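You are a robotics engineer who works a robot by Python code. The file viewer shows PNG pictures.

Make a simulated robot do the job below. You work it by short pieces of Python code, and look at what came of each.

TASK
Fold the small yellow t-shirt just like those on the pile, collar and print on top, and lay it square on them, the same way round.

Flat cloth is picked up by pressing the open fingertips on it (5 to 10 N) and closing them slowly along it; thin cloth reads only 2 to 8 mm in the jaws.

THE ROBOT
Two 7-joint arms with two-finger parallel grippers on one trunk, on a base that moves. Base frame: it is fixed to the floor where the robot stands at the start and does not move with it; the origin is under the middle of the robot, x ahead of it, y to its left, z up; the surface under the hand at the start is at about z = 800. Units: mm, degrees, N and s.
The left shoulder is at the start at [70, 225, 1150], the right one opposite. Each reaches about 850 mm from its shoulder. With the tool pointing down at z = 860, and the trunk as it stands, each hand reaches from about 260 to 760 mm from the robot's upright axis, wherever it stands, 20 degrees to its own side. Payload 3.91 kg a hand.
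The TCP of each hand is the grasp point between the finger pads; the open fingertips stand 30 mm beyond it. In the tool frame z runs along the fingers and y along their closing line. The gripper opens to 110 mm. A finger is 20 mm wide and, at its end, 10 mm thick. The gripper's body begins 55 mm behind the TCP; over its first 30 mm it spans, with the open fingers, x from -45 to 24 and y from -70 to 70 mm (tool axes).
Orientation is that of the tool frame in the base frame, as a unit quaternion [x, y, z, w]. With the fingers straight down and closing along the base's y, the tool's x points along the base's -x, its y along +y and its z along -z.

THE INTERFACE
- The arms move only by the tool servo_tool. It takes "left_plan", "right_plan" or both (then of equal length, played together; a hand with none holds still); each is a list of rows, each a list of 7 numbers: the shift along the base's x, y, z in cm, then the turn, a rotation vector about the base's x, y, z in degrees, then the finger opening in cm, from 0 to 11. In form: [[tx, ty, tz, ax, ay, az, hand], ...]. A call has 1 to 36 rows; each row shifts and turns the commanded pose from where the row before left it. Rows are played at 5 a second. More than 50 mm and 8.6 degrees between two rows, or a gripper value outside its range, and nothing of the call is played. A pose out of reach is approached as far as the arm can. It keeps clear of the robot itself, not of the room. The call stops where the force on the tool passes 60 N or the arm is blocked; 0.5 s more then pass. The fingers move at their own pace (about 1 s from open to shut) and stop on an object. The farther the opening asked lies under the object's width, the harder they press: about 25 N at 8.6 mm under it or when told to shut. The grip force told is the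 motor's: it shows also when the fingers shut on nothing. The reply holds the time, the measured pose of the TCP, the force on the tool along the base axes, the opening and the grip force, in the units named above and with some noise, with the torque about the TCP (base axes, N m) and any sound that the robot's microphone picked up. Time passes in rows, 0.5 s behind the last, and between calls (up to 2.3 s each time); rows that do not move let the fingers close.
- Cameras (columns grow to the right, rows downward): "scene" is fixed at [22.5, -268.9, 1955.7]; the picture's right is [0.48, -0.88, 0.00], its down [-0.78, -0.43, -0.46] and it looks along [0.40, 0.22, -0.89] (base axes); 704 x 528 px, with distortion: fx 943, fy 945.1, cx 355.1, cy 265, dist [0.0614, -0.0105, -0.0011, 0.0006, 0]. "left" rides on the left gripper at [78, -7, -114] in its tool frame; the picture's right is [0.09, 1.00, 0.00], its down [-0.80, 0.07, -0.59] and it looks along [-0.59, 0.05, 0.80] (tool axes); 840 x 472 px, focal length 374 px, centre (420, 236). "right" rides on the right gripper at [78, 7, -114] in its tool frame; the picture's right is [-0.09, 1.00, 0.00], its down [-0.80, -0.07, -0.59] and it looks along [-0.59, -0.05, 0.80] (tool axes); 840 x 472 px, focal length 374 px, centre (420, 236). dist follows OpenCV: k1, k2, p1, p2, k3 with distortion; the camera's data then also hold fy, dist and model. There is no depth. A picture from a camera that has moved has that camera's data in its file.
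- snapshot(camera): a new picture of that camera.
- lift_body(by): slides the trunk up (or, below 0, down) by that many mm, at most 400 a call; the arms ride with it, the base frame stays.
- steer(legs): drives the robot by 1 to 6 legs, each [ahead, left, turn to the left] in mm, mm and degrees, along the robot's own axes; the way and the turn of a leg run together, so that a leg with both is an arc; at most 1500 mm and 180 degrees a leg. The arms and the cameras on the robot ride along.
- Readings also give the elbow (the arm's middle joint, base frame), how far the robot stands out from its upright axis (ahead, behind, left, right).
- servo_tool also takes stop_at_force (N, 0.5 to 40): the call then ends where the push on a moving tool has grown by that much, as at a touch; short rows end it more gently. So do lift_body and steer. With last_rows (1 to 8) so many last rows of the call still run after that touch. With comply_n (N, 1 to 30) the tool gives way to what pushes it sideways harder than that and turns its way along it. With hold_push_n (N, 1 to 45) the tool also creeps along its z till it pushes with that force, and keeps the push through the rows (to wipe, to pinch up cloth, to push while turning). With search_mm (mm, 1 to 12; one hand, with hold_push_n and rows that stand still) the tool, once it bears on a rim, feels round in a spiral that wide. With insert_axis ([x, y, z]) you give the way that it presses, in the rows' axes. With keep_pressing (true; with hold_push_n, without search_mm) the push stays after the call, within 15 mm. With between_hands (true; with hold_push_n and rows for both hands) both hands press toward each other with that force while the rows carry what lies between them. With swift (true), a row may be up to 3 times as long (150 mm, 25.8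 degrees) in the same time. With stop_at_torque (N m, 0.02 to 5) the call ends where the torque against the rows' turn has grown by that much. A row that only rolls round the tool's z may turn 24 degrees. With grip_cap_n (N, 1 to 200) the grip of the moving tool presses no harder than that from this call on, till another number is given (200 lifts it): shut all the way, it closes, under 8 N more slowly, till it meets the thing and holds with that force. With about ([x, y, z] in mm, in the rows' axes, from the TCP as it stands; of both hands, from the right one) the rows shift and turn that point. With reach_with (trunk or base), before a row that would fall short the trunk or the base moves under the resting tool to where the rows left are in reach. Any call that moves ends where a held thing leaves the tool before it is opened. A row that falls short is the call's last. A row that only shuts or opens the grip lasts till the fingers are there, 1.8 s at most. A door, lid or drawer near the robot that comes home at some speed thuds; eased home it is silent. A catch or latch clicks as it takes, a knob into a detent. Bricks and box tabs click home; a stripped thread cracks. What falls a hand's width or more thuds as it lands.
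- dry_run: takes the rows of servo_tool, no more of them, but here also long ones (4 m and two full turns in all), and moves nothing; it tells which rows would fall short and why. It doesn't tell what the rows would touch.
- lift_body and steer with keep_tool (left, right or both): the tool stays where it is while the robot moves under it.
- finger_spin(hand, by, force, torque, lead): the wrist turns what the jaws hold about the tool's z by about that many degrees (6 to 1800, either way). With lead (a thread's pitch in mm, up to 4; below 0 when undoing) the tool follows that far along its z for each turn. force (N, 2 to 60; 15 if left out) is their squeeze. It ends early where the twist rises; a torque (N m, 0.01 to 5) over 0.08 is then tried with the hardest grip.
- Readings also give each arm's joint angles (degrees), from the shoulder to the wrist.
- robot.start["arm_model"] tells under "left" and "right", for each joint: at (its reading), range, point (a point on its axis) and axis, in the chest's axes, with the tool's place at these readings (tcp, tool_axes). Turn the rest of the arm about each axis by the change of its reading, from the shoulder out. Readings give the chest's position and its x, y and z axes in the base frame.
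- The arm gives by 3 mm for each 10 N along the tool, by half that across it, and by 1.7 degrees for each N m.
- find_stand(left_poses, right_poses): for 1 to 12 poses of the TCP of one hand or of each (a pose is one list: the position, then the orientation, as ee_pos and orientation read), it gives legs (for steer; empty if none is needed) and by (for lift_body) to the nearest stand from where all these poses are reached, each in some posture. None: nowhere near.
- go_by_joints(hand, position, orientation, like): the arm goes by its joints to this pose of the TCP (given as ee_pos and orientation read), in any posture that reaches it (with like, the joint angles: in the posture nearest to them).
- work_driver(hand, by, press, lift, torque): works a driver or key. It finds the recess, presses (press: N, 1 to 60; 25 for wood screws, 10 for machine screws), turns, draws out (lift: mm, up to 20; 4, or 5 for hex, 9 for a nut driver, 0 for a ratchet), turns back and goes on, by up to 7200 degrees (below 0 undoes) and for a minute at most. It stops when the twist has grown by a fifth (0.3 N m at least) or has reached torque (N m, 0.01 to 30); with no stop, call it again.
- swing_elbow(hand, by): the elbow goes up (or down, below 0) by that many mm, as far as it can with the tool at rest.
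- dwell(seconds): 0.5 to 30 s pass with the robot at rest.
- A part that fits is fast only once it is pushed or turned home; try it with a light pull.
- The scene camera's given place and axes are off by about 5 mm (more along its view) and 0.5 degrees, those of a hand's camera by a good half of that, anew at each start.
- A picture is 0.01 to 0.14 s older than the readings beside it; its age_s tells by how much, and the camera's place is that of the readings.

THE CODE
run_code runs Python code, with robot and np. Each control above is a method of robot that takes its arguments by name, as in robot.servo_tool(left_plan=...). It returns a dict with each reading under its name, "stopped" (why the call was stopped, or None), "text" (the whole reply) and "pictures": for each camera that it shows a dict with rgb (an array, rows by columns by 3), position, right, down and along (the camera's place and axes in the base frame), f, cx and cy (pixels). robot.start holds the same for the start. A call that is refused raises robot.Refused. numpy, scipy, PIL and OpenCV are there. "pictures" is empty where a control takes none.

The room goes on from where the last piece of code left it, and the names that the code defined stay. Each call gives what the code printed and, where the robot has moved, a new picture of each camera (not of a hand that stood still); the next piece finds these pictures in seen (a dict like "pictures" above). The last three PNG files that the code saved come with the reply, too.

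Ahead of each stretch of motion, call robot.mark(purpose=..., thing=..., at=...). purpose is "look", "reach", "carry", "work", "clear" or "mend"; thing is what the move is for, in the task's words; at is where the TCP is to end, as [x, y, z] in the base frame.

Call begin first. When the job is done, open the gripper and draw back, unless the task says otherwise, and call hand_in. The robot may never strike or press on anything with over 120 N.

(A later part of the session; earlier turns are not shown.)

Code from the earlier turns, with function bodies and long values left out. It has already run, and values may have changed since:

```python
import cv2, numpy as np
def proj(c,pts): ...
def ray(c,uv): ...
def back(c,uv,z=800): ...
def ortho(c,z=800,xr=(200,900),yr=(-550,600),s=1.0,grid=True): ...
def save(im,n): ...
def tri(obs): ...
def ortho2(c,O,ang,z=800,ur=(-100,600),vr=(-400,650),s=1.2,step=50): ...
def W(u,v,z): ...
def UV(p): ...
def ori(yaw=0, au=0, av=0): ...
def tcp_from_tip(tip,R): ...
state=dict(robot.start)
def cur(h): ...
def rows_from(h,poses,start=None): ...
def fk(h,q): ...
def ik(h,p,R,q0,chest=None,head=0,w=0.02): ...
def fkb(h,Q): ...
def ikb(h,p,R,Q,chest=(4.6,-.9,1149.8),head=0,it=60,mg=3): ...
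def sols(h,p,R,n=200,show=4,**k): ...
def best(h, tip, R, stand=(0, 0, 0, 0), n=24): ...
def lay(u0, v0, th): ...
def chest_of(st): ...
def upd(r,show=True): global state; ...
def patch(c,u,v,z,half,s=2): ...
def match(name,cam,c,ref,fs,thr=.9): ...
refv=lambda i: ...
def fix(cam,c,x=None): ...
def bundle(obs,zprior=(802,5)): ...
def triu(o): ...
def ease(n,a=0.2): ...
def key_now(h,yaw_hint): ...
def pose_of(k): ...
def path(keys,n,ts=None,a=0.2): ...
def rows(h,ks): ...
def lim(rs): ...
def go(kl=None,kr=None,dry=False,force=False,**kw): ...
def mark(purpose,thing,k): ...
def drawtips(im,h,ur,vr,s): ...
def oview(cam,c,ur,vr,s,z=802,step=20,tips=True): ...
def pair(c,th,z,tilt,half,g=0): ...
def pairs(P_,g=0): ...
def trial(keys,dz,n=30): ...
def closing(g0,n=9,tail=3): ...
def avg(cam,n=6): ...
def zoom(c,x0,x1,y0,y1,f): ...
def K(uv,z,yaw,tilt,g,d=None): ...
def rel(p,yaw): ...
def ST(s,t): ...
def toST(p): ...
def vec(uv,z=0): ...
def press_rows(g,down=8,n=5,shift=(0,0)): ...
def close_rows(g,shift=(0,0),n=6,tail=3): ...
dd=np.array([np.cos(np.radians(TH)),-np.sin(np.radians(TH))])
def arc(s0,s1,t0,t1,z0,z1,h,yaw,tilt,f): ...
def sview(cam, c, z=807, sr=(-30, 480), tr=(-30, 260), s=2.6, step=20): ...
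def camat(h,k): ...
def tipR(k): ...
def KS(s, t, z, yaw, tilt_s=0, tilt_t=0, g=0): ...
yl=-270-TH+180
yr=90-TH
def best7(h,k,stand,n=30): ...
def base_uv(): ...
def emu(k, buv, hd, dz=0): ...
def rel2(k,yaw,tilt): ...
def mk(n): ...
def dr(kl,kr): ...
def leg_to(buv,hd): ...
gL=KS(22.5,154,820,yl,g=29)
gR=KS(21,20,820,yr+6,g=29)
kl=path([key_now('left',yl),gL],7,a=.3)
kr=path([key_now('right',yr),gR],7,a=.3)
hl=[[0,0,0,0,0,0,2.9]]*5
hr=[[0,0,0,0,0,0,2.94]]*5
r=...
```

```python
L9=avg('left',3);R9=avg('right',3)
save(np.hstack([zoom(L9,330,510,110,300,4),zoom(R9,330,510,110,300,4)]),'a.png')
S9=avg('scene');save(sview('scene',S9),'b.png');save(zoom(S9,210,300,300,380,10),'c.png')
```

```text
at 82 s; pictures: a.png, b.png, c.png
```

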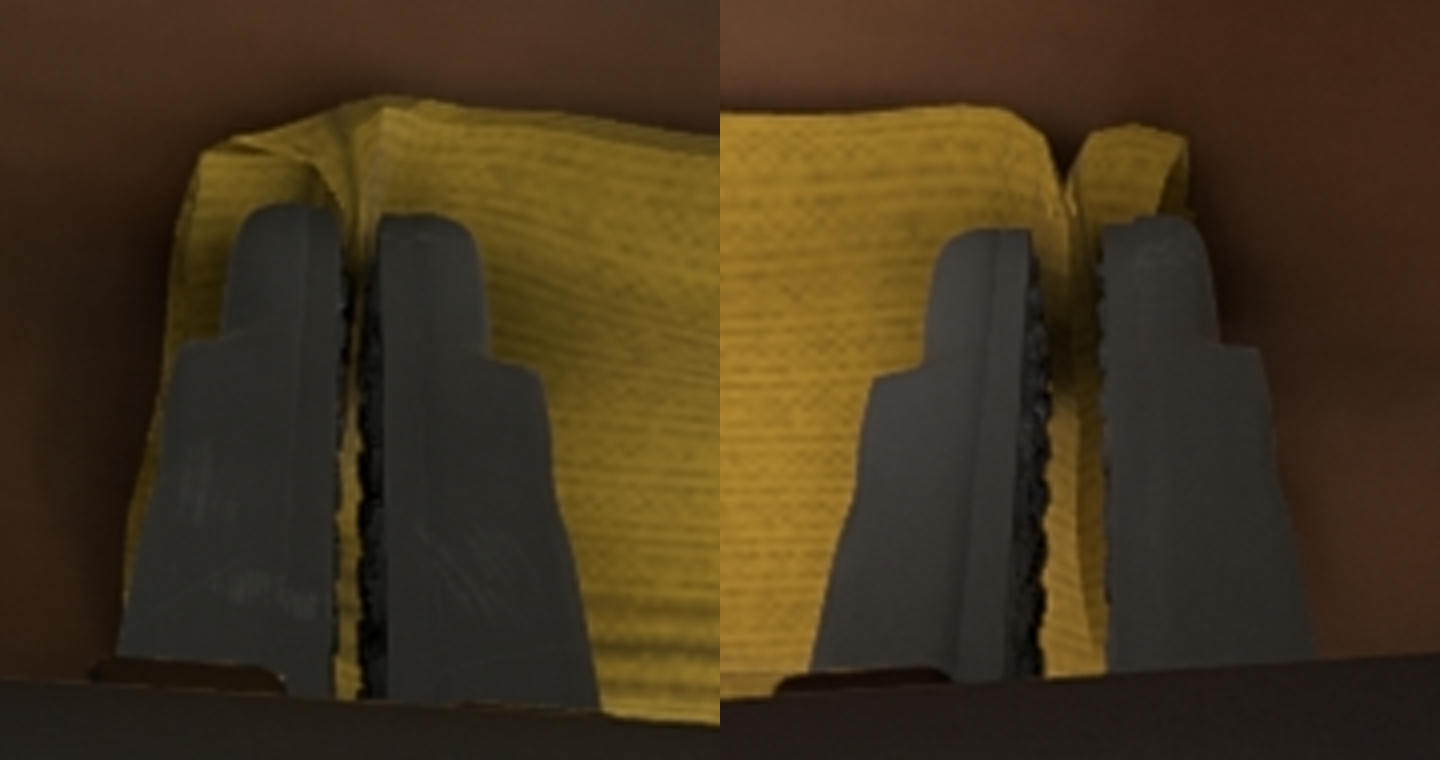

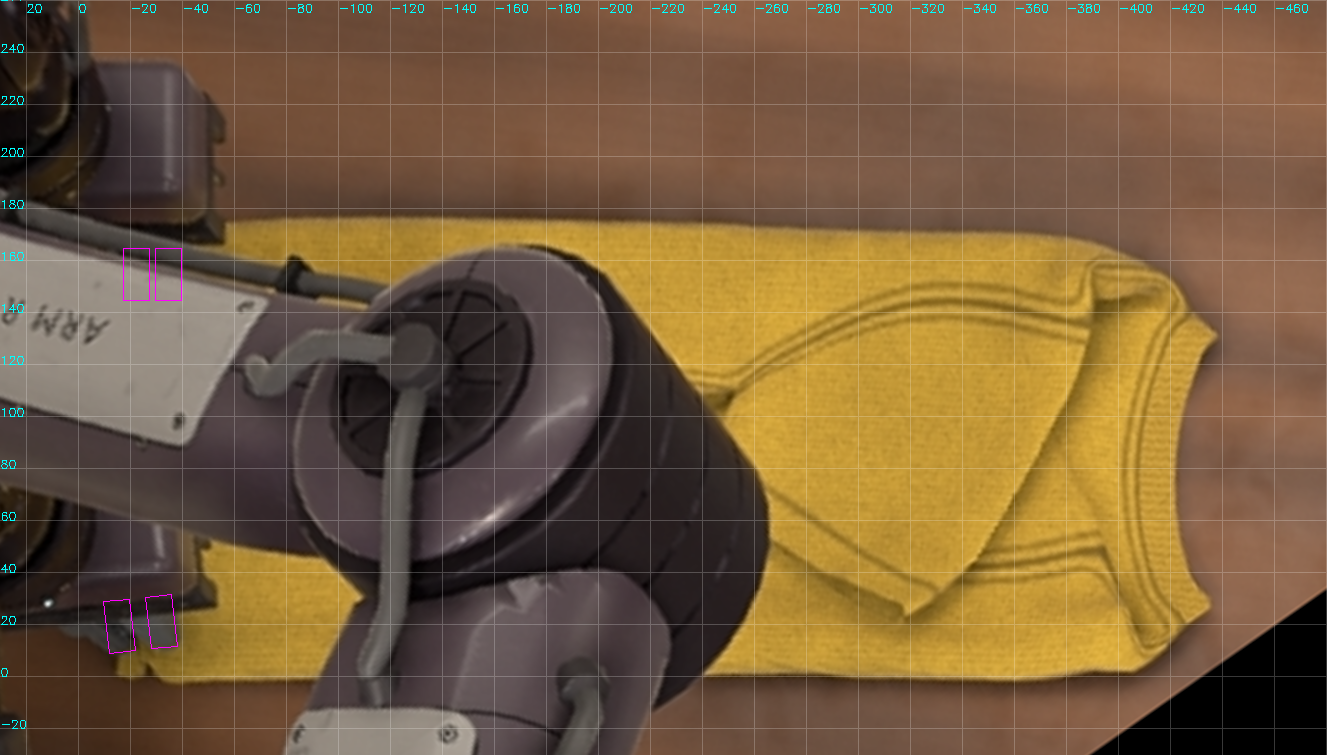

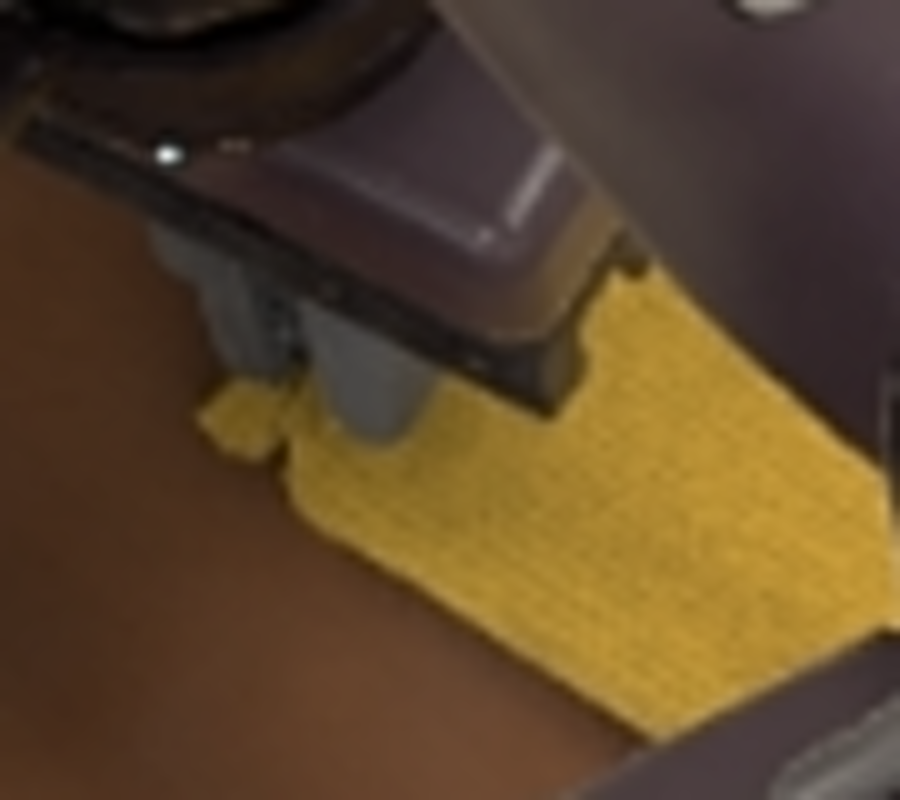

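```python
kL=[*key_now('left',yl)[:6],0];kR=[*key_now('right',yr)[:6],0]
kl=[kL,kL]+list(path([kL,KS(38,155,850,yl),KS(62,155,900,yl,-4)],8,a=.3))
kr=[kR,kR]+list(path([kR,KS(34,20,850,yr+7),KS(60,20,900,yr+8,-4)],8,a=.3))
mark('work','small yellow t-shirt, fold the hem up to the collar',kr[-1])
r=go(kl,kr)
```

```text
max step {'left_plan': (np.float64(18.4), np.float64(1.4)), 'right_plan': (np.float64(18.7), np.float64(1.4))}
t 84.4 stopped None base [44.0, 195.7, -30.2] chest z 1299.7
  left tip uv [186.2 159.6 896.8] F [-1.7, 1.0, -0.2] open 2.3 grip 24.9 q [  91.   23. -112.   90.  -72.    0.    2.]
  right tip uv [ 52.6 145.1 898.1] F [-0.4, -1.2, -0.9] open 4.3 grip 25.3 q [  87.    7. -107.  102.  -69.   -5.  152.]
  | left joints allow a turn about the tool's z of: [190.0, -170.0]
  | right joints allow a turn about the tool's z of: [20.0, -260.0]
at 84 s; pictures: scene, right, left
```

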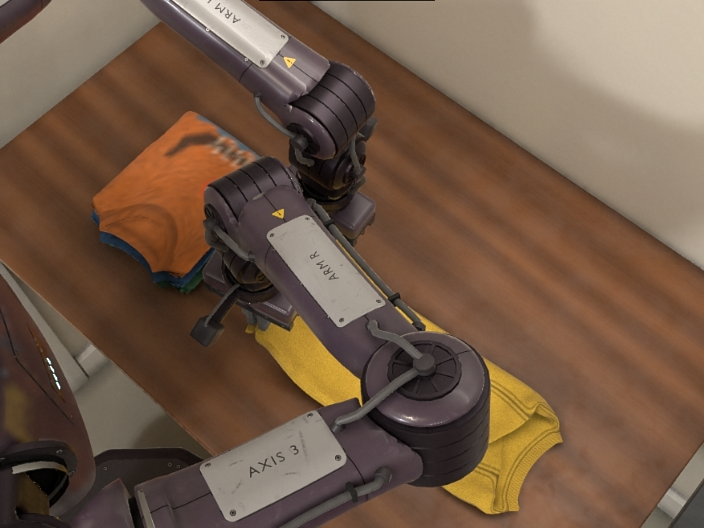

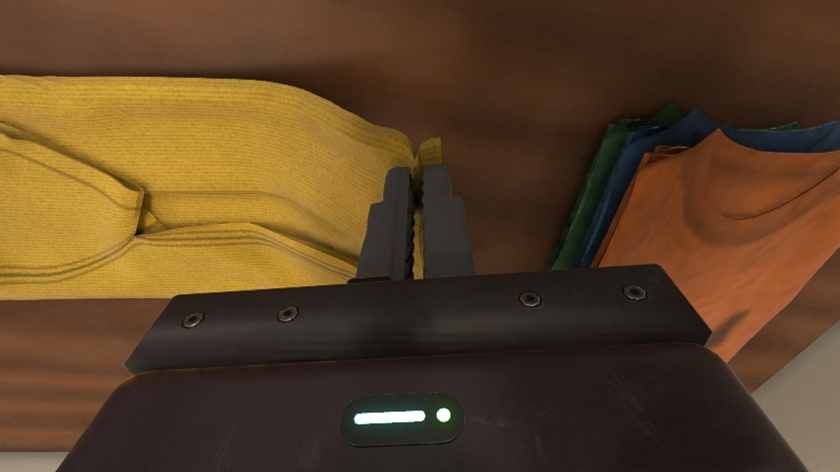

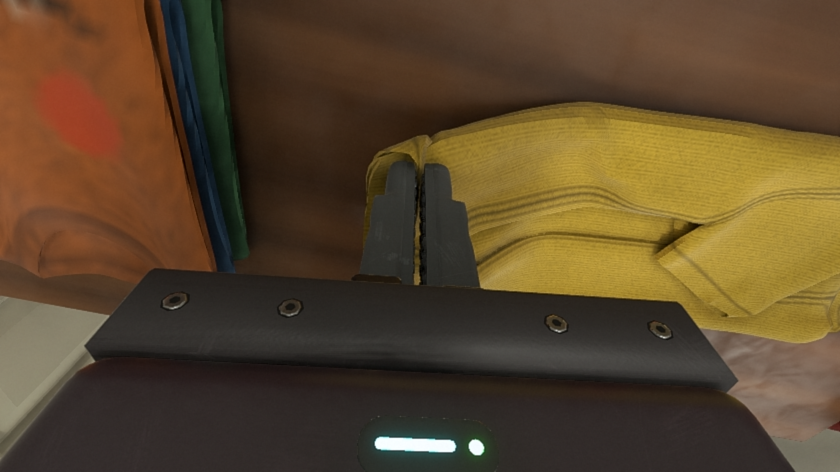

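```python
b,h0=base_uv();SH=135
ST2=((b[0],b[1]-SH),h0)
kL=[*key_now('left',yl)[:6],0];kR=[*key_now('right',yr)[:6],0]
kl=list(path([kL,KS(125,162,950,yl,-8)],5,a=.3));kr=list(path([kR,KS(123,27,950,yr+6,-8)],5,a=.3))
for tl in(-30,-20,-10,0):
    eL=[emu(k,*ST2) for k in path([KS(259,147,950,yl,-8),KS(330,153,890,yl,tl*.8),KS(385,154,822,yl,tl),KS(410,154,840,yl,tl)],12)]
    eR=[emu(k,*ST2) for k in path([KS(257,12,950,yr+6,-8),KS(330,18,890,yr+6,tl*.8),KS(385,19,822,yr+6,tl),KS(410,19,840,yr+6,tl)],12)]
    print(tl,end=' ');dr(kl+eL,kr+eR)
for hd in(-38,-45):
  for sh in (100,135):
    st2=((b[0],b[1]-sh),hd);tl=-25
    eL=[emu(k,*st2) for k in path([KS(259,147,950,yl,-8),KS(330,153,890,yl,tl*.8),KS(385,154,822,yl,tl),KS(410,154,840,yl,tl)],12)]
    eR=[emu(k,*st2) for k in path([KS(257,12,950,yr+6,-8),KS(330,18,890,yr+6,tl*.8),KS(385,19,822,yr+6,tl),KS(410,19,840,yr+6,tl)],12)]
    print(hd,sh,end=' ');dr(kl+eL,kr+eR)
```

```text
-30 17 left hand would fall short: row 8, 9, 10, 11, 12, 13, 14, 15, 16, 17 (row 8: the arm would meet the other arm; short by 18.0 mm and 3.0 degrees; no clear posture reaches the last pose from here; it does with the base 0.0 mm ahead and -450.0 to the left; with reach_with the robot looks for a place from which the rows are in reach)
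-20 17 left hand would fall short: row 9, 10, 11, 12, 13, 14, 15, 16 (row 9: the arm would meet the robot's body; short by 15.0 mm and 1.0 degrees; no clear posture reaches the last pose from here; it does with the base 0.0 mm ahead and -200.0 to the left and the trunk moved by -150.0; with reach_with the robot looks for a place from which the rows are in reach)
-10 17 left hand would fall short: row 11, 12, 13, 14, 15, 16 (row 11: the arm would meet the robot's body; short by 32.0 mm and 1.0 degrees; no clear posture reaches the last pose from here; it does with the base 100.0 mm ahead and 0.0 to the left and the trunk moved by -150.0; it does with the tool turned by [-30.0, 3.0, 0.0] degrees about the base axes; with reach_with the robot looks for a place from which the rows are in reach)
0 17 left hand would fall short: row 12, 13, 14, 15 (row 12: the arm would meet the robot's body; short by 4.0 mm and 0.0 degrees; no clear posture reaches the last pose from here; it does with the base 0.0 mm ahead and -100.0 to the left; it does with the tool turned by [-15.0, 2.0, 0.0] degrees about the base axes; with reach_with the robot looks for a place from which the rows are in reach)
-38 100 17 left hand would fall short: row 9, 10, 11, 12, 13, 14, 15 (row 9: the arm would meet the other arm; short by 26.0 mm and 3.0 degrees; no clear posture reaches the last pose from here; it does with the base 141.0 mm ahead and -141.0 to the left; with reach_with the robot looks for a place from which the rows are in reach)
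-38 135 17 left hand would fall short: row 10, 11, 12, 13, 14, 15, 16, 17 (row 10: the arm would meet the other arm; short by 28.0 mm and 2.0 degrees; no clear posture reaches the last pose from here; it does with the base 71.0 mm ahead and -71.0 to the left and the trunk moved by -150.0; it does with the tool turned by [-21.0, -20.0, -9.0] degrees about the base axes; with reach_with the robot looks for a place from which the rows are in reach)
-45 100 17 left hand would fall short: row 10, 11, 12, 13, 14, 15, 16, 17 (row 10: the arm would meet the other arm; short by 29.0 mm and 2.0 degrees; the last pose is in reach with the trunk moved by -200.0 mm; with reach_with the robot looks for a place from which the rows are in reach)
-45 135 17 left hand would fall short: row 11, 12, 13, 14, 15, 16, 17 (row 11: the arm would meet the other arm; short by 30.0 mm and 2.0 degrees; the last pose is in reach with the trunk moved by -50.0 mm; with reach_with the robot looks for a place from which the rows are in reach)
at 85 s; pictures: scene
```

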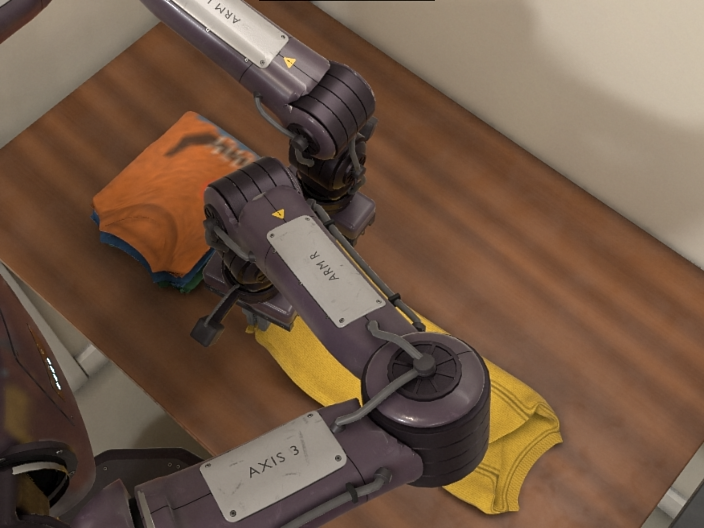

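```python
for SH,dz in((180,0),(200,0),(180,-70),(200,-70)):
  st2=((b[0],b[1]-SH),h0)
  s0=95;s1=s0+SH*.9936;dt=SH*.1132
  kl=list(path([kL,KS(s0,155+dt/2,925,yl,-8)],3,a=.3));kr=list(path([kR,KS(s0-2,20+dt/2,925,yr+6,-8)],3,a=.3))
  for tl in(-25,-15,-5):
    eL=[emu(k,*st2,dz) for k in list(path([KS(s1,155-dt/2,925,yl,-8),KS(345,153,875,yl,tl*.8),KS(385,154,822,yl,tl),KS(405,154,845,yl,tl)],10))+list(path([KS(405,154,845,yl,tl),KS(300,150,880,yl),KS(215,147,840,yl),KS(215,147,805,yl)],8))]
    eR=[emu(k,*st2,dz) for k in list(path([KS(s1-2,20-dt/2,925,yr+6,-8),KS(345,18,875,yr+6,tl*.8),KS(385,19,822,yr+6,tl),KS(405,19,845,yr+6,tl)],10))+list(path([KS(405,19,845,yr+6,tl),KS(300,22,880,yr+6),KS(215,25,840,yr+4),KS(215,25,805,yr+4)],8))]
    r=robot.dry_run(left_plan=rows('left',kl+eL),right_plan=rows('right',kr+eR));print(SH,dz,tl,[x[:150] for x in r['text'].split('\n')])
```

```text
180 0 -25 ['left hand would fall short: row 7, 8, 9, 10, 11, 12, 13, 14 (row 7: joint 2, 5 at its end (1 is at the shoulder); short by 27.0 mm and 3.0 degrees; an']
180 0 -15 ["left hand would fall short: row 8, 9, 10, 11, 12, 13, 14 (row 8: the arm would meet the robot's body; short by 25.0 mm and 1.0 degrees; another postur"]
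180 0 -5 ["left hand would fall short: row 10, 11, 12, 13 (row 10: the arm would meet the robot's body; short by 7.0 mm and 0.0 degrees; another posture of the a"]
200 0 -25 ["left hand would fall short: row 7, 8, 9, 10, 11, 12, 13, 14 (row 7: the arm would meet the robot's body; short by 15.0 mm and 2.0 degrees; another pos"]
200 0 -15 ["left hand would fall short: row 8, 9, 10, 11, 12, 13 (row 8: the arm would meet the robot's body; short by 6.0 mm and 0.0 degrees; another posture of "]
200 0 -5 ['every row is in reach']
180 -70 -25 ['left hand would fall short: row 6, 7, 8, 9, 10, 11, 12, 13, 14 (row 6: the arm would meet the other arm; short by 11.0 mm and 1.0 degrees; another pos']
180 -70 -15 ["left hand would fall short: row 8, 9, 10, 11, 12, 13 (row 8: the arm would meet the robot's body; short by 9.0 mm and 0.0 degrees; another posture of "]
180 -70 -5 ['every row is in reach']
200 -70 -25 ['left hand would fall short: row 7, 8, 9, 10, 11, 12, 13, 14 (row 7: the arm would meet the other arm; short by 19.0 mm and 2.0 degrees; another postur']
200 -70 -15 ["left hand would fall short: row 9, 10, 11, 12, 13 (row 9: the arm would meet the robot's body; short by 10.0 mm and 0.0 degrees; another posture of th"]
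200 -70 -5 ['every row is in reach']
at 85 s; pictures: scene
```

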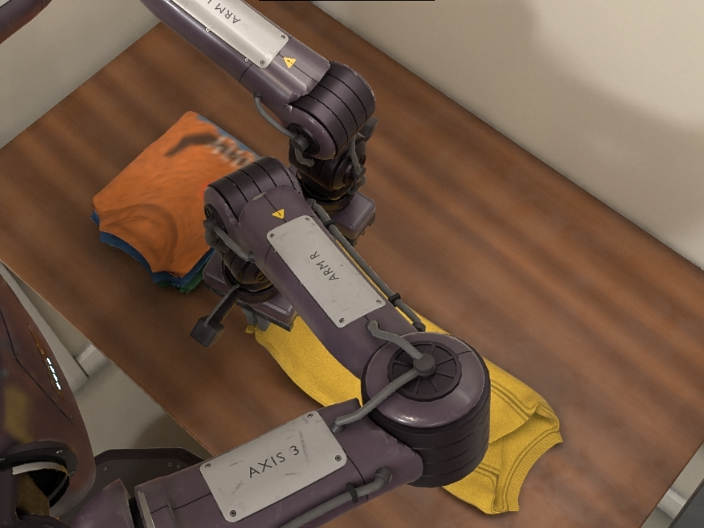

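```python
SH=210;st2=((b[0],b[1]-SH),h0);s0=88;s1=s0+SH*.9936;dt=SH*.1132;tl=-10
kl=list(path([kL,KS(s0,155+dt*.4,925,yl,-6)],4,a=.3));kr=list(path([kR,KS(s0-3,20+dt*.4,925,yr+6,-6)],4,a=.3))
eL=[emu(k,*st2) for k in list(path([KS(s1,155-dt*.6,925,yl,-6),KS(345,153,875,yl,tl*.8),KS(385,154,822,yl,tl),KS(405,154,845,yl,tl)],10))+list(path([KS(405,154,845,yl,tl),KS(300,150,880,yl),KS(210,147,840,yl),KS(210,147,805,yl)],8))]
eR=[emu(k,*st2) for k in list(path([KS(s1-3,20-dt*.6,925,yr+6,-6),KS(345,18,875,yr+6,tl*.8),KS(385,19,822,yr+6,tl),KS(405,19,845,yr+6,tl)],10))+list(path([KS(405,19,845,yr+6,tl),KS(300,22,880,yr+6),KS(210,25,840,yr+4),KS(210,25,805,yr+4)],8))]
d=robot.dry_run(left_plan=rows('left',kl+eL),right_plan=rows('right',kr+eR));print(d['text'])
if 'every row' in d['text']:
    mark('work','small yellow t-shirt, fold the hem up to the collar',KS(s1-3,20-dt*.6,925,yr+6,-6))
    r=go(kl,kr)
    lg=leg_to(*st2);print(lg)
    r=upd(robot.steer(legs=[lg]));print(base_uv(),toST(key_now('left',yl)),toST(key_now('right',yr)))
    S10=avg('scene');save(sview('scene',S10),'a.png')
```

```text
left hand would fall short: row 11, 12, 13, 14 (row 11: the arm would meet the robot's body; short by 7.0 mm and 0.0 degrees; another posture of the arm reaches the last pose; with reach_with the robot looks for a place from which the rows are in reach)
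at 85 s; pictures: scene
```

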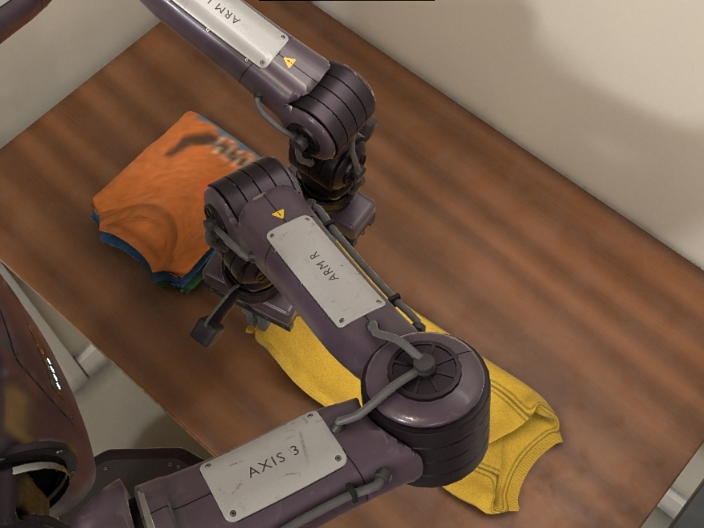

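```python
SH=220;st2=((b[0],b[1]-SH),h0);s0=82;s1=s0+SH*.9936;dt=SH*.1132
kl=list(path([kL,KS(s0,155+dt*.4,922,yl,-5)],3,a=.3));kr=list(path([kR,KS(s0-3,20+dt*.4,922,yr+6,-6)],3,a=.3))
ok=None
for tl,tr_ in((-8,-22),(-8,-14),(-4,-10)):
    eL=[emu(k,*st2) for k in list(path([KS(s1,155-dt*.6,922,yl,-5),KS(345,153,875,yl,tl*.8),KS(385,154,822,yl,tl),KS(405,154,845,yl,tl)],10))+list(path([KS(405,154,845,yl,tl),KS(300,150,880,yl),KS(210,147,840,yl),KS(210,147,805,yl)],8))]
    eR=[emu(k,*st2) for k in list(path([KS(s1-3,20-dt*.6,922,yr+6,-6),KS(345,18,875,yr+6,tr_*.8),KS(385,19,822,yr+6,tr_),KS(405,19,845,yr+6,tr_)],10))+list(path([KS(405,19,845,yr+6,tr_),KS(300,22,880,yr+6),KS(210,25,840,yr+4),KS(210,25,805,yr+4)],8))]
    d=robot.dry_run(left_plan=rows('left',kl+eL),right_plan=rows('right',kr+eR));print(tl,tr_,d['text'])
    if 'every row' in d['text']: ok=(tl,tr_);break
if ok:
    mark('work','small yellow t-shirt, fold the hem up to the collar',KS(s1-3,20-dt*.6,922,yr+6,-6))
    r=go(kl,kr)
    lg=leg_to(*st2);print(lg)
    r=upd(robot.steer(legs=[lg]));print(base_uv(),toST(key_now('left',yl)),toST(key_now('right',yr)))
    S10=avg('scene');save(sview('scene',S10),'a.png')
```

```text
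-8 -22 every row is in reach
max step {'left_plan': (np.float64(15.0), np.float64(0.5)), 'right_plan': (np.float64(13.9), np.float64(1.0))}
t 85.8 stopped None base [44.0, 195.7, -30.2] chest z 1297.0
  left tip uv [198.7 140.1 922.1] F [-1.5, 1.4, 0.1] open 2.3 grip 25.0 q [  98.   17. -116.   86.  -72.    9.    3.]
  right tip uv [ 63.5 126.8 922.2] F [0.4, -0.1, 1.0] open 4.3 grip 25.2 q [  90.   11. -105.  104.  -70.   -2.  151.]
  | left joints allow a turn about the tool's z of: [140.0, -170.0]
  | right joints allow a turn about the tool's z of: [20.0, -300.0]
[66.9, -209.6, 0.0]
t 88.1 stopped None base [-3.8, -19.6, -30.1] chest z 1297.3
  left tip uv [198.5 -82.  921.9] F [-0.8, 0.5, -0.2] open 2.3 grip 25.4 q [  98.   17. -116.   87.  -72.    8.    3.]
  right tip uv [ 64.2 -94.8 921.7] F [0.6, 0.6, -0.3] open 4.3 grip 24.3 q [  90.   12. -105.  103.  -70.   -2.  151.]
(array([-295.90226897,  -18.07338423]), -30.1) [302.8 139.6] [300.2   4.7]
at 88 s; pictures: scene, right, left, a.png
```

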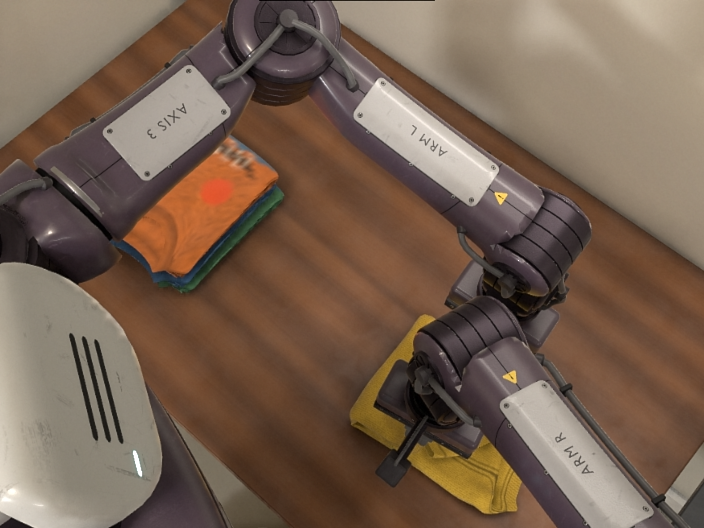

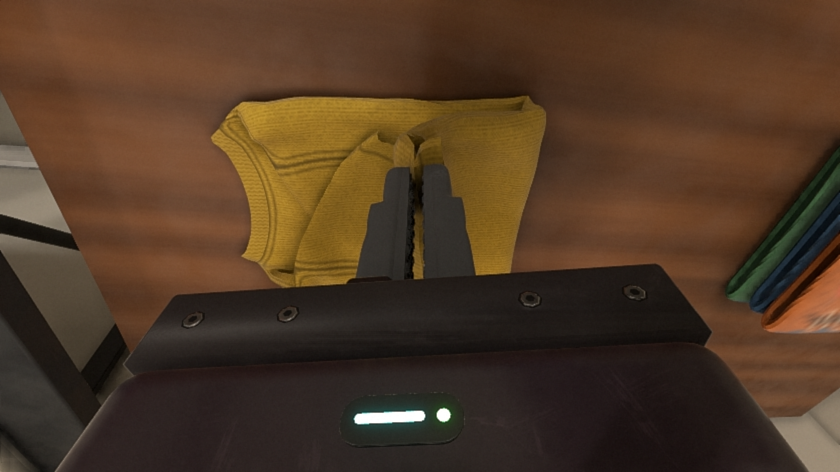

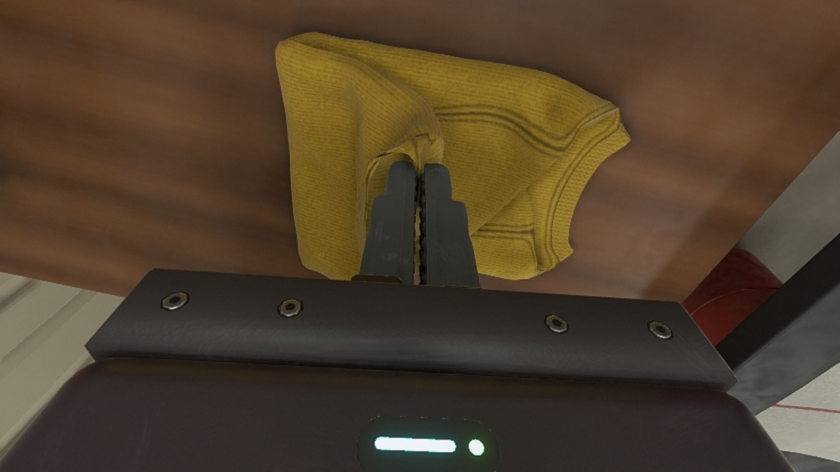

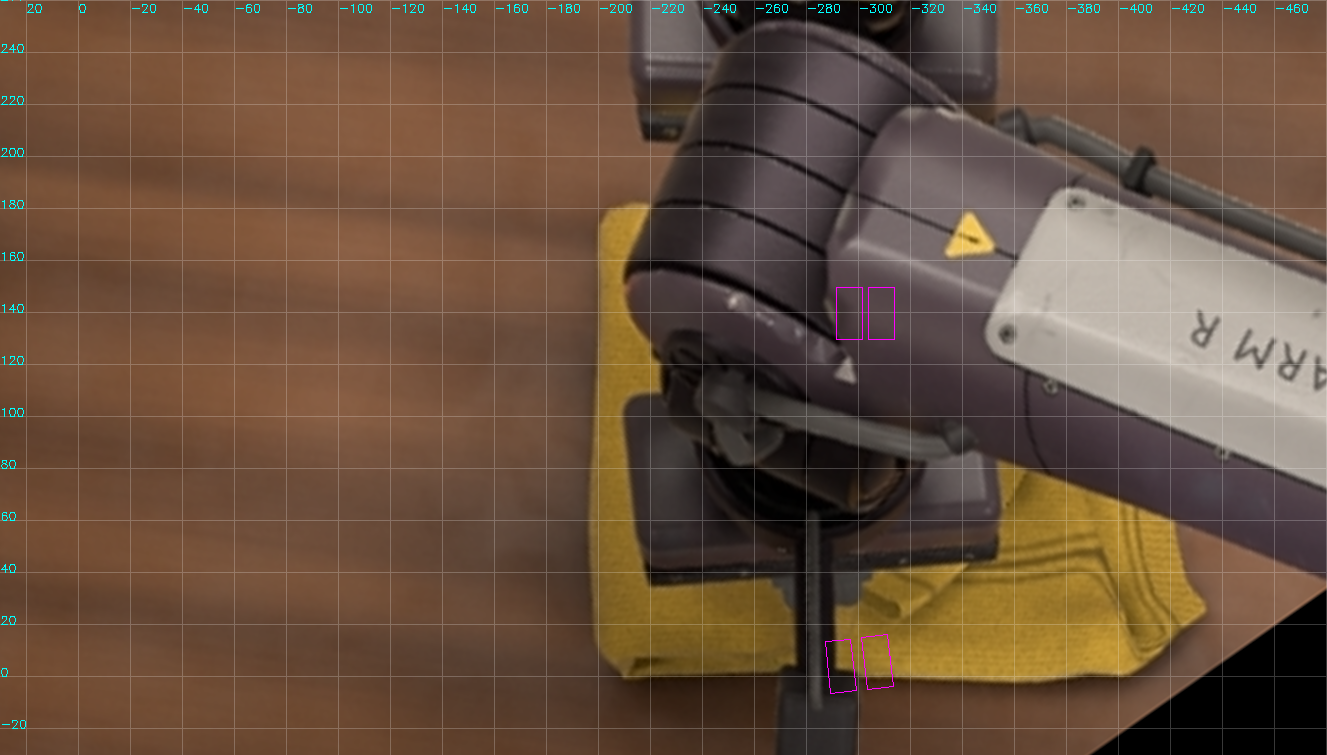

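```python
L10=avg('left',3);R10=avg('right',3)
save(np.hstack([sview('left',L10,z=807,sr=(180,460),tr=(-30,210),s=2.6),sview('right',R10,z=807,sr=(180,460),tr=(-30,210),s=2.6)]),'a.png')
```

```text
at 88 s; pictures: a.png
```

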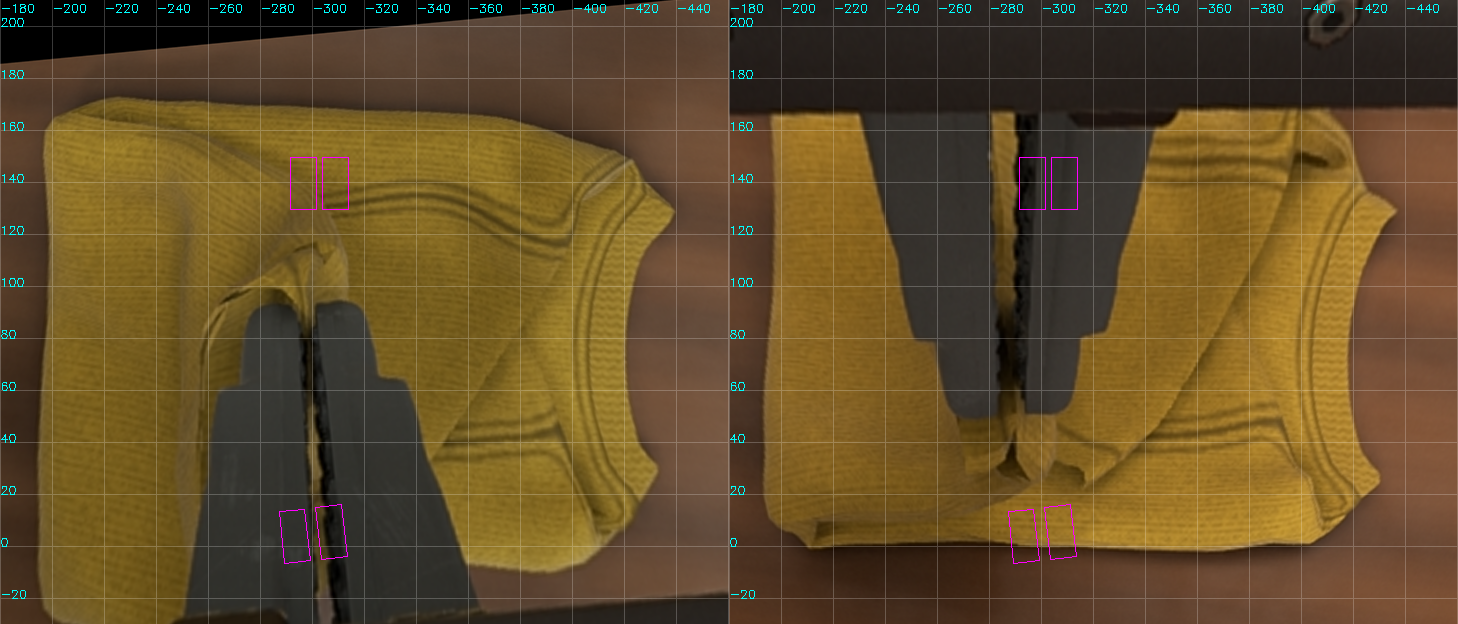

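```python
kL=[*key_now('left',yl)[:6],0];kR=[*key_now('right',yr)[:6],0]
kl=path([kL,KS(345,150,878,yl,-7),KS(377,154,829,yl,-8)],8,a=.3)
kr=path([kR,KS(342,15,878,yr+4,-15),KS(374,19,827,yr+3,-22)],8,a=.3)
mark('work','small yellow t-shirt, fold the hem up to the collar',kr[-1])
r=go(kl,kr)
if r:
    L10=avg('left',3);R10=avg('right',3);S10=avg('scene')
    save(np.hstack([sview('left',L10,z=812,sr=(180,460),tr=(-30,210),s=2.6),sview('right',R10,z=812,sr=(180,460),tr=(-30,210),s=2.6)]),'a.png')
    save(sview('scene',S10,z=812,sr=(180,460),tr=(-30,210),s=3),'b.png')
```

```text
max step {'left_plan': (np.float64(20.3), np.float64(0.6)), 'right_plan': (np.float64(21.2), np.float64(3.0))}
t 90.9 stopped None base [-3.8, -19.6, -30.1] chest z 1297.2
  left tip uv [ 221.8 -153.6  828.6] F [-1.4, 1.0, 0.0] open 2.3 grip 25.3 q [  84.   -6. -123.   50.  -68.   14.   -6.]
  right tip uv [  87.2 -165.3  827.4] F [2.3, 0.1, 1.2] open 4.3 grip 24.8 q [  78.   28. -111.   93.  -50.    5.  126.]
  | left joints allow a turn about the tool's z of: [180.0, -190.0]
  | right joints allow a turn about the tool's z of: [60.0, -320.0]
at 91 s; pictures: scene, right, left, a.png, b.png
```

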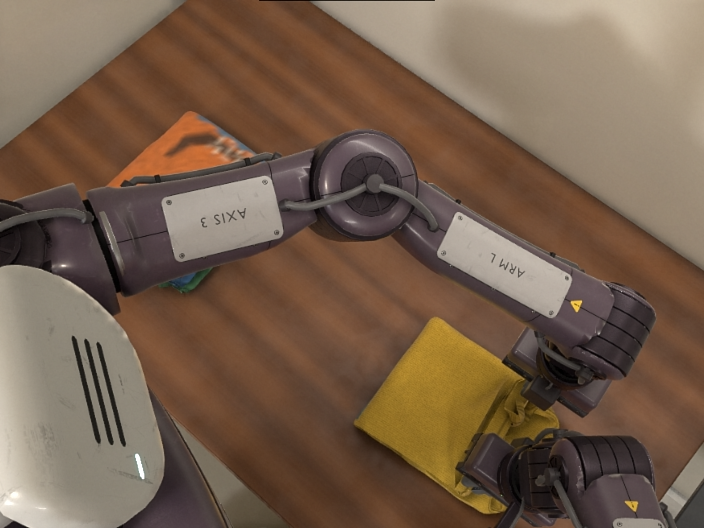

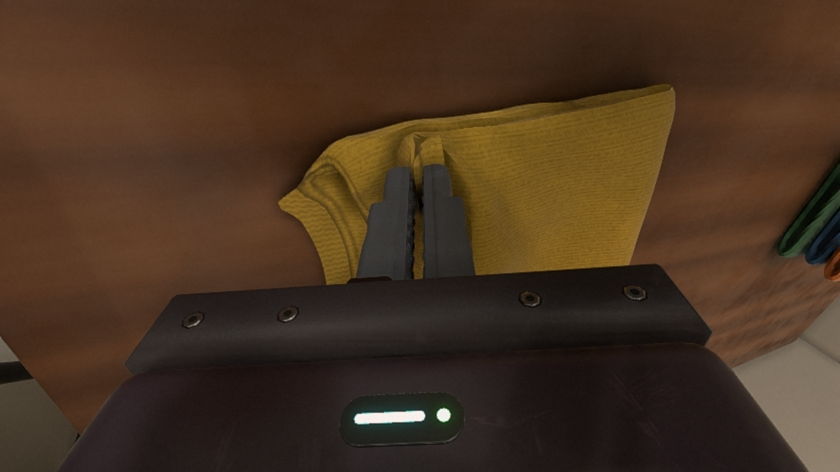

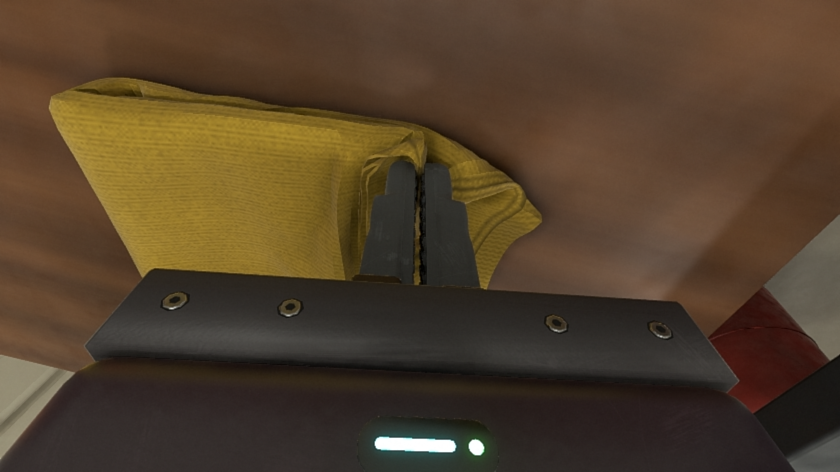

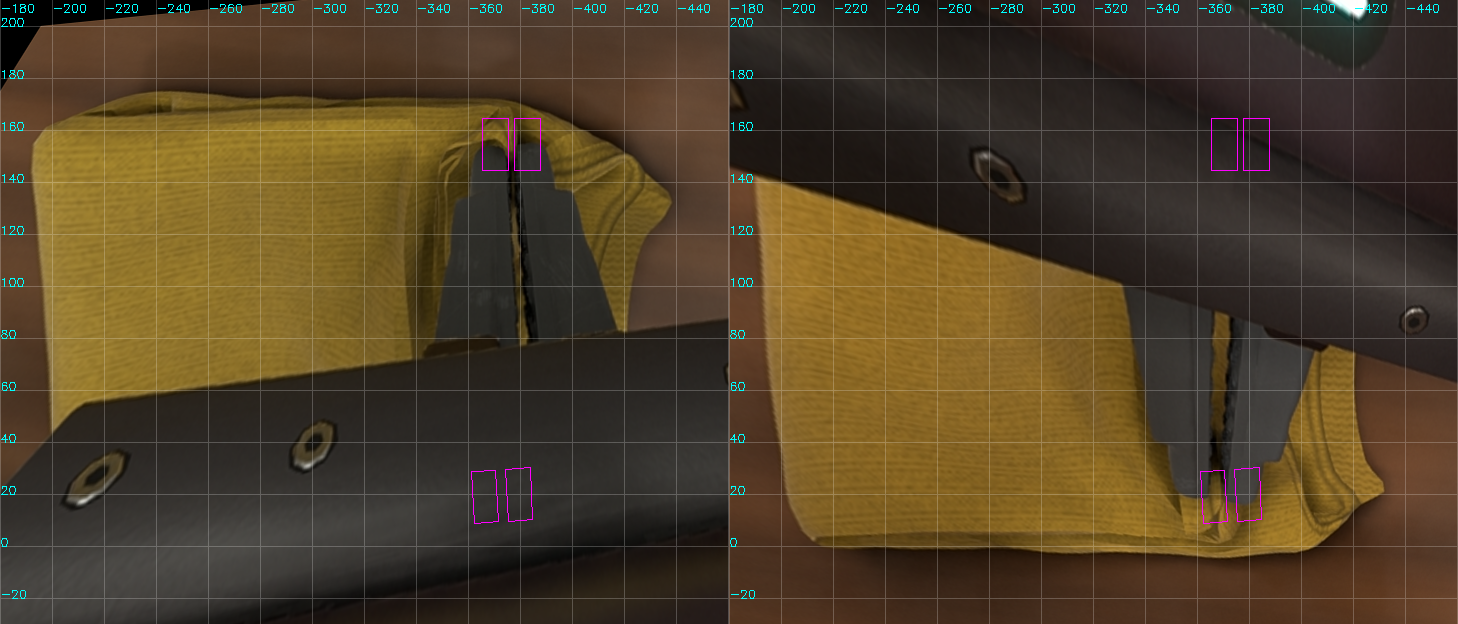

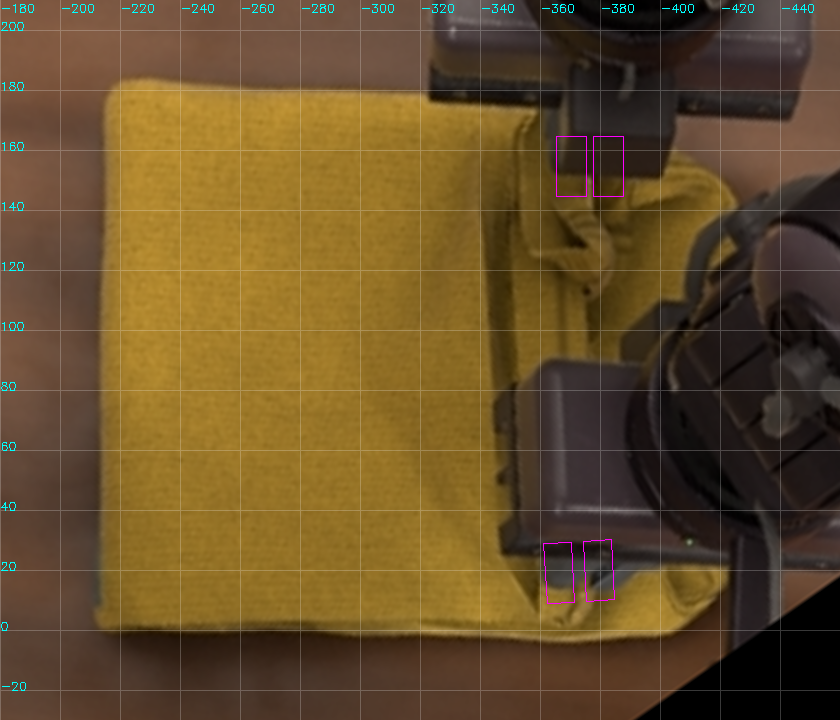

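```python
kL=key_now('left',yl);kR=key_now('right',yr);print(toST(kL),toST(kR))
def relC(tilt,n=12,zf=875):
    kl=[KS(377.5,154,828.6,yl,-8,0,12),KS(378,154,828.6,yl,-8,0,20),KS(378.5,154,829,yl,-8,0,20),KS(381,154,831,yl,-8,0,20),KS(386,154,837,yl,-8,0,20),KS(391,154,848,yl,-7,0,20)]
    kr=[KS(374,19.5,828,yr+3,-22,0,13),KS(375,19.5,829,yr+3,-22,0,20),KS(375.5,19.5,829.5,yr+3,-22,0,20),KS(379,19.5,832,yr+3,-22,0,20),KS(386,19.5,838,yr+3,-22,0,20),KS(393,19.5,849,yr+3,-20,0,20)]
    kl+=list(path([kl[-1],KS(370,154,885,yl,-2,0,26),KS(280,151,895,yl,tilt*.7,0,38),KS(226,149,zf,yl,tilt,0,38)],n,[0,.25,.68,1],a=.15))
    kr+=list(path([kr[-1],KS(372,20,885,yr+3,-11,0,26),KS(280,23,895,yr+3,tilt*.5,0,38),KS(226,25,zf,yr+3,tilt,0,38)],n,[0,.25,.68,1],a=.15))
    return kl,kr
for tilt in(14,9,4):
    kl,kr=relC(tilt)
    dr(kl+[KS(226,149,z,yl,tilt) for z in(840,805,850)]+[KS(250,149,950,yl,5),KS(290,149,1060,yl)],kr+[KS(226,25,z,yr+3,tilt) for z in(840,805,850)]+[KS(250,25,950,yr+8,5),KS(290,25,1060,yr+12)])
```

```text
[376.6 154.6] [372.9  19.6]
23 right hand would fall short: row 17, 18, 19, 20, 21 (row 17: the arm would meet the robot's body; short by 6.0 mm and 1.0 degrees; the last pose is in reach with the trunk moved by -150.0 mm; with reach_with the robot looks for a place from which the rows are in reach)
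23 every row is in reach
23 every row is in reach
at 91 s; pictures: scene
```

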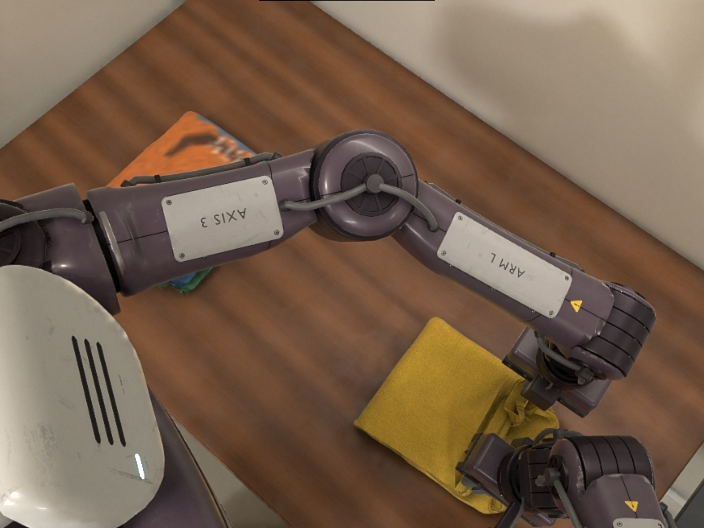

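```python
kl,_=relC(12);_,kr=relC(9)
mark('clear','small yellow t-shirt, hem',kr[-1])
r=go(kl,kr)
if r:
    L11=avg('left',3);R11=avg('right',3);S11=avg('scene')
    save(np.hstack([sview('left',L11,z=815,sr=(180,460),tr=(-30,210),s=2.6),sview('right',R11,z=815,sr=(180,460),tr=(-30,210),s=2.6)]),'a.png')
    save(sview('scene',S11,z=812,sr=(180,460),tr=(-30,210),s=3.5),'b.png')
```

```text
max step {'left_plan': (np.float64(23.7), np.float64(2.6)), 'right_plan': (np.float64(24.9), np.float64(3.9))}
t 95.8 stopped None base [-3.8, -19.6, -30.1] chest z 1296.6
  left tip uv [198.7  -4.8 874.9] F [-1.9, 1.3, -0.4] open 37.3 grip 0.1 q [  93.   45. -120.  104.  -51.   -3.  -10.]
  right tip uv [ 76.2 -19.6 874.9] F [-0.4, -0.2, -0.6] open 37.3 grip 0.1 q [  87.  -18. -113.   79.  -76.   -1.  161.]
  | left joints allow a turn about the tool's z of: [160.0, -160.0]
  | right joints allow a turn about the tool's z of: [10.0, -40.0]
at 96 s; pictures: scene, right, left, a.png, b.png
```

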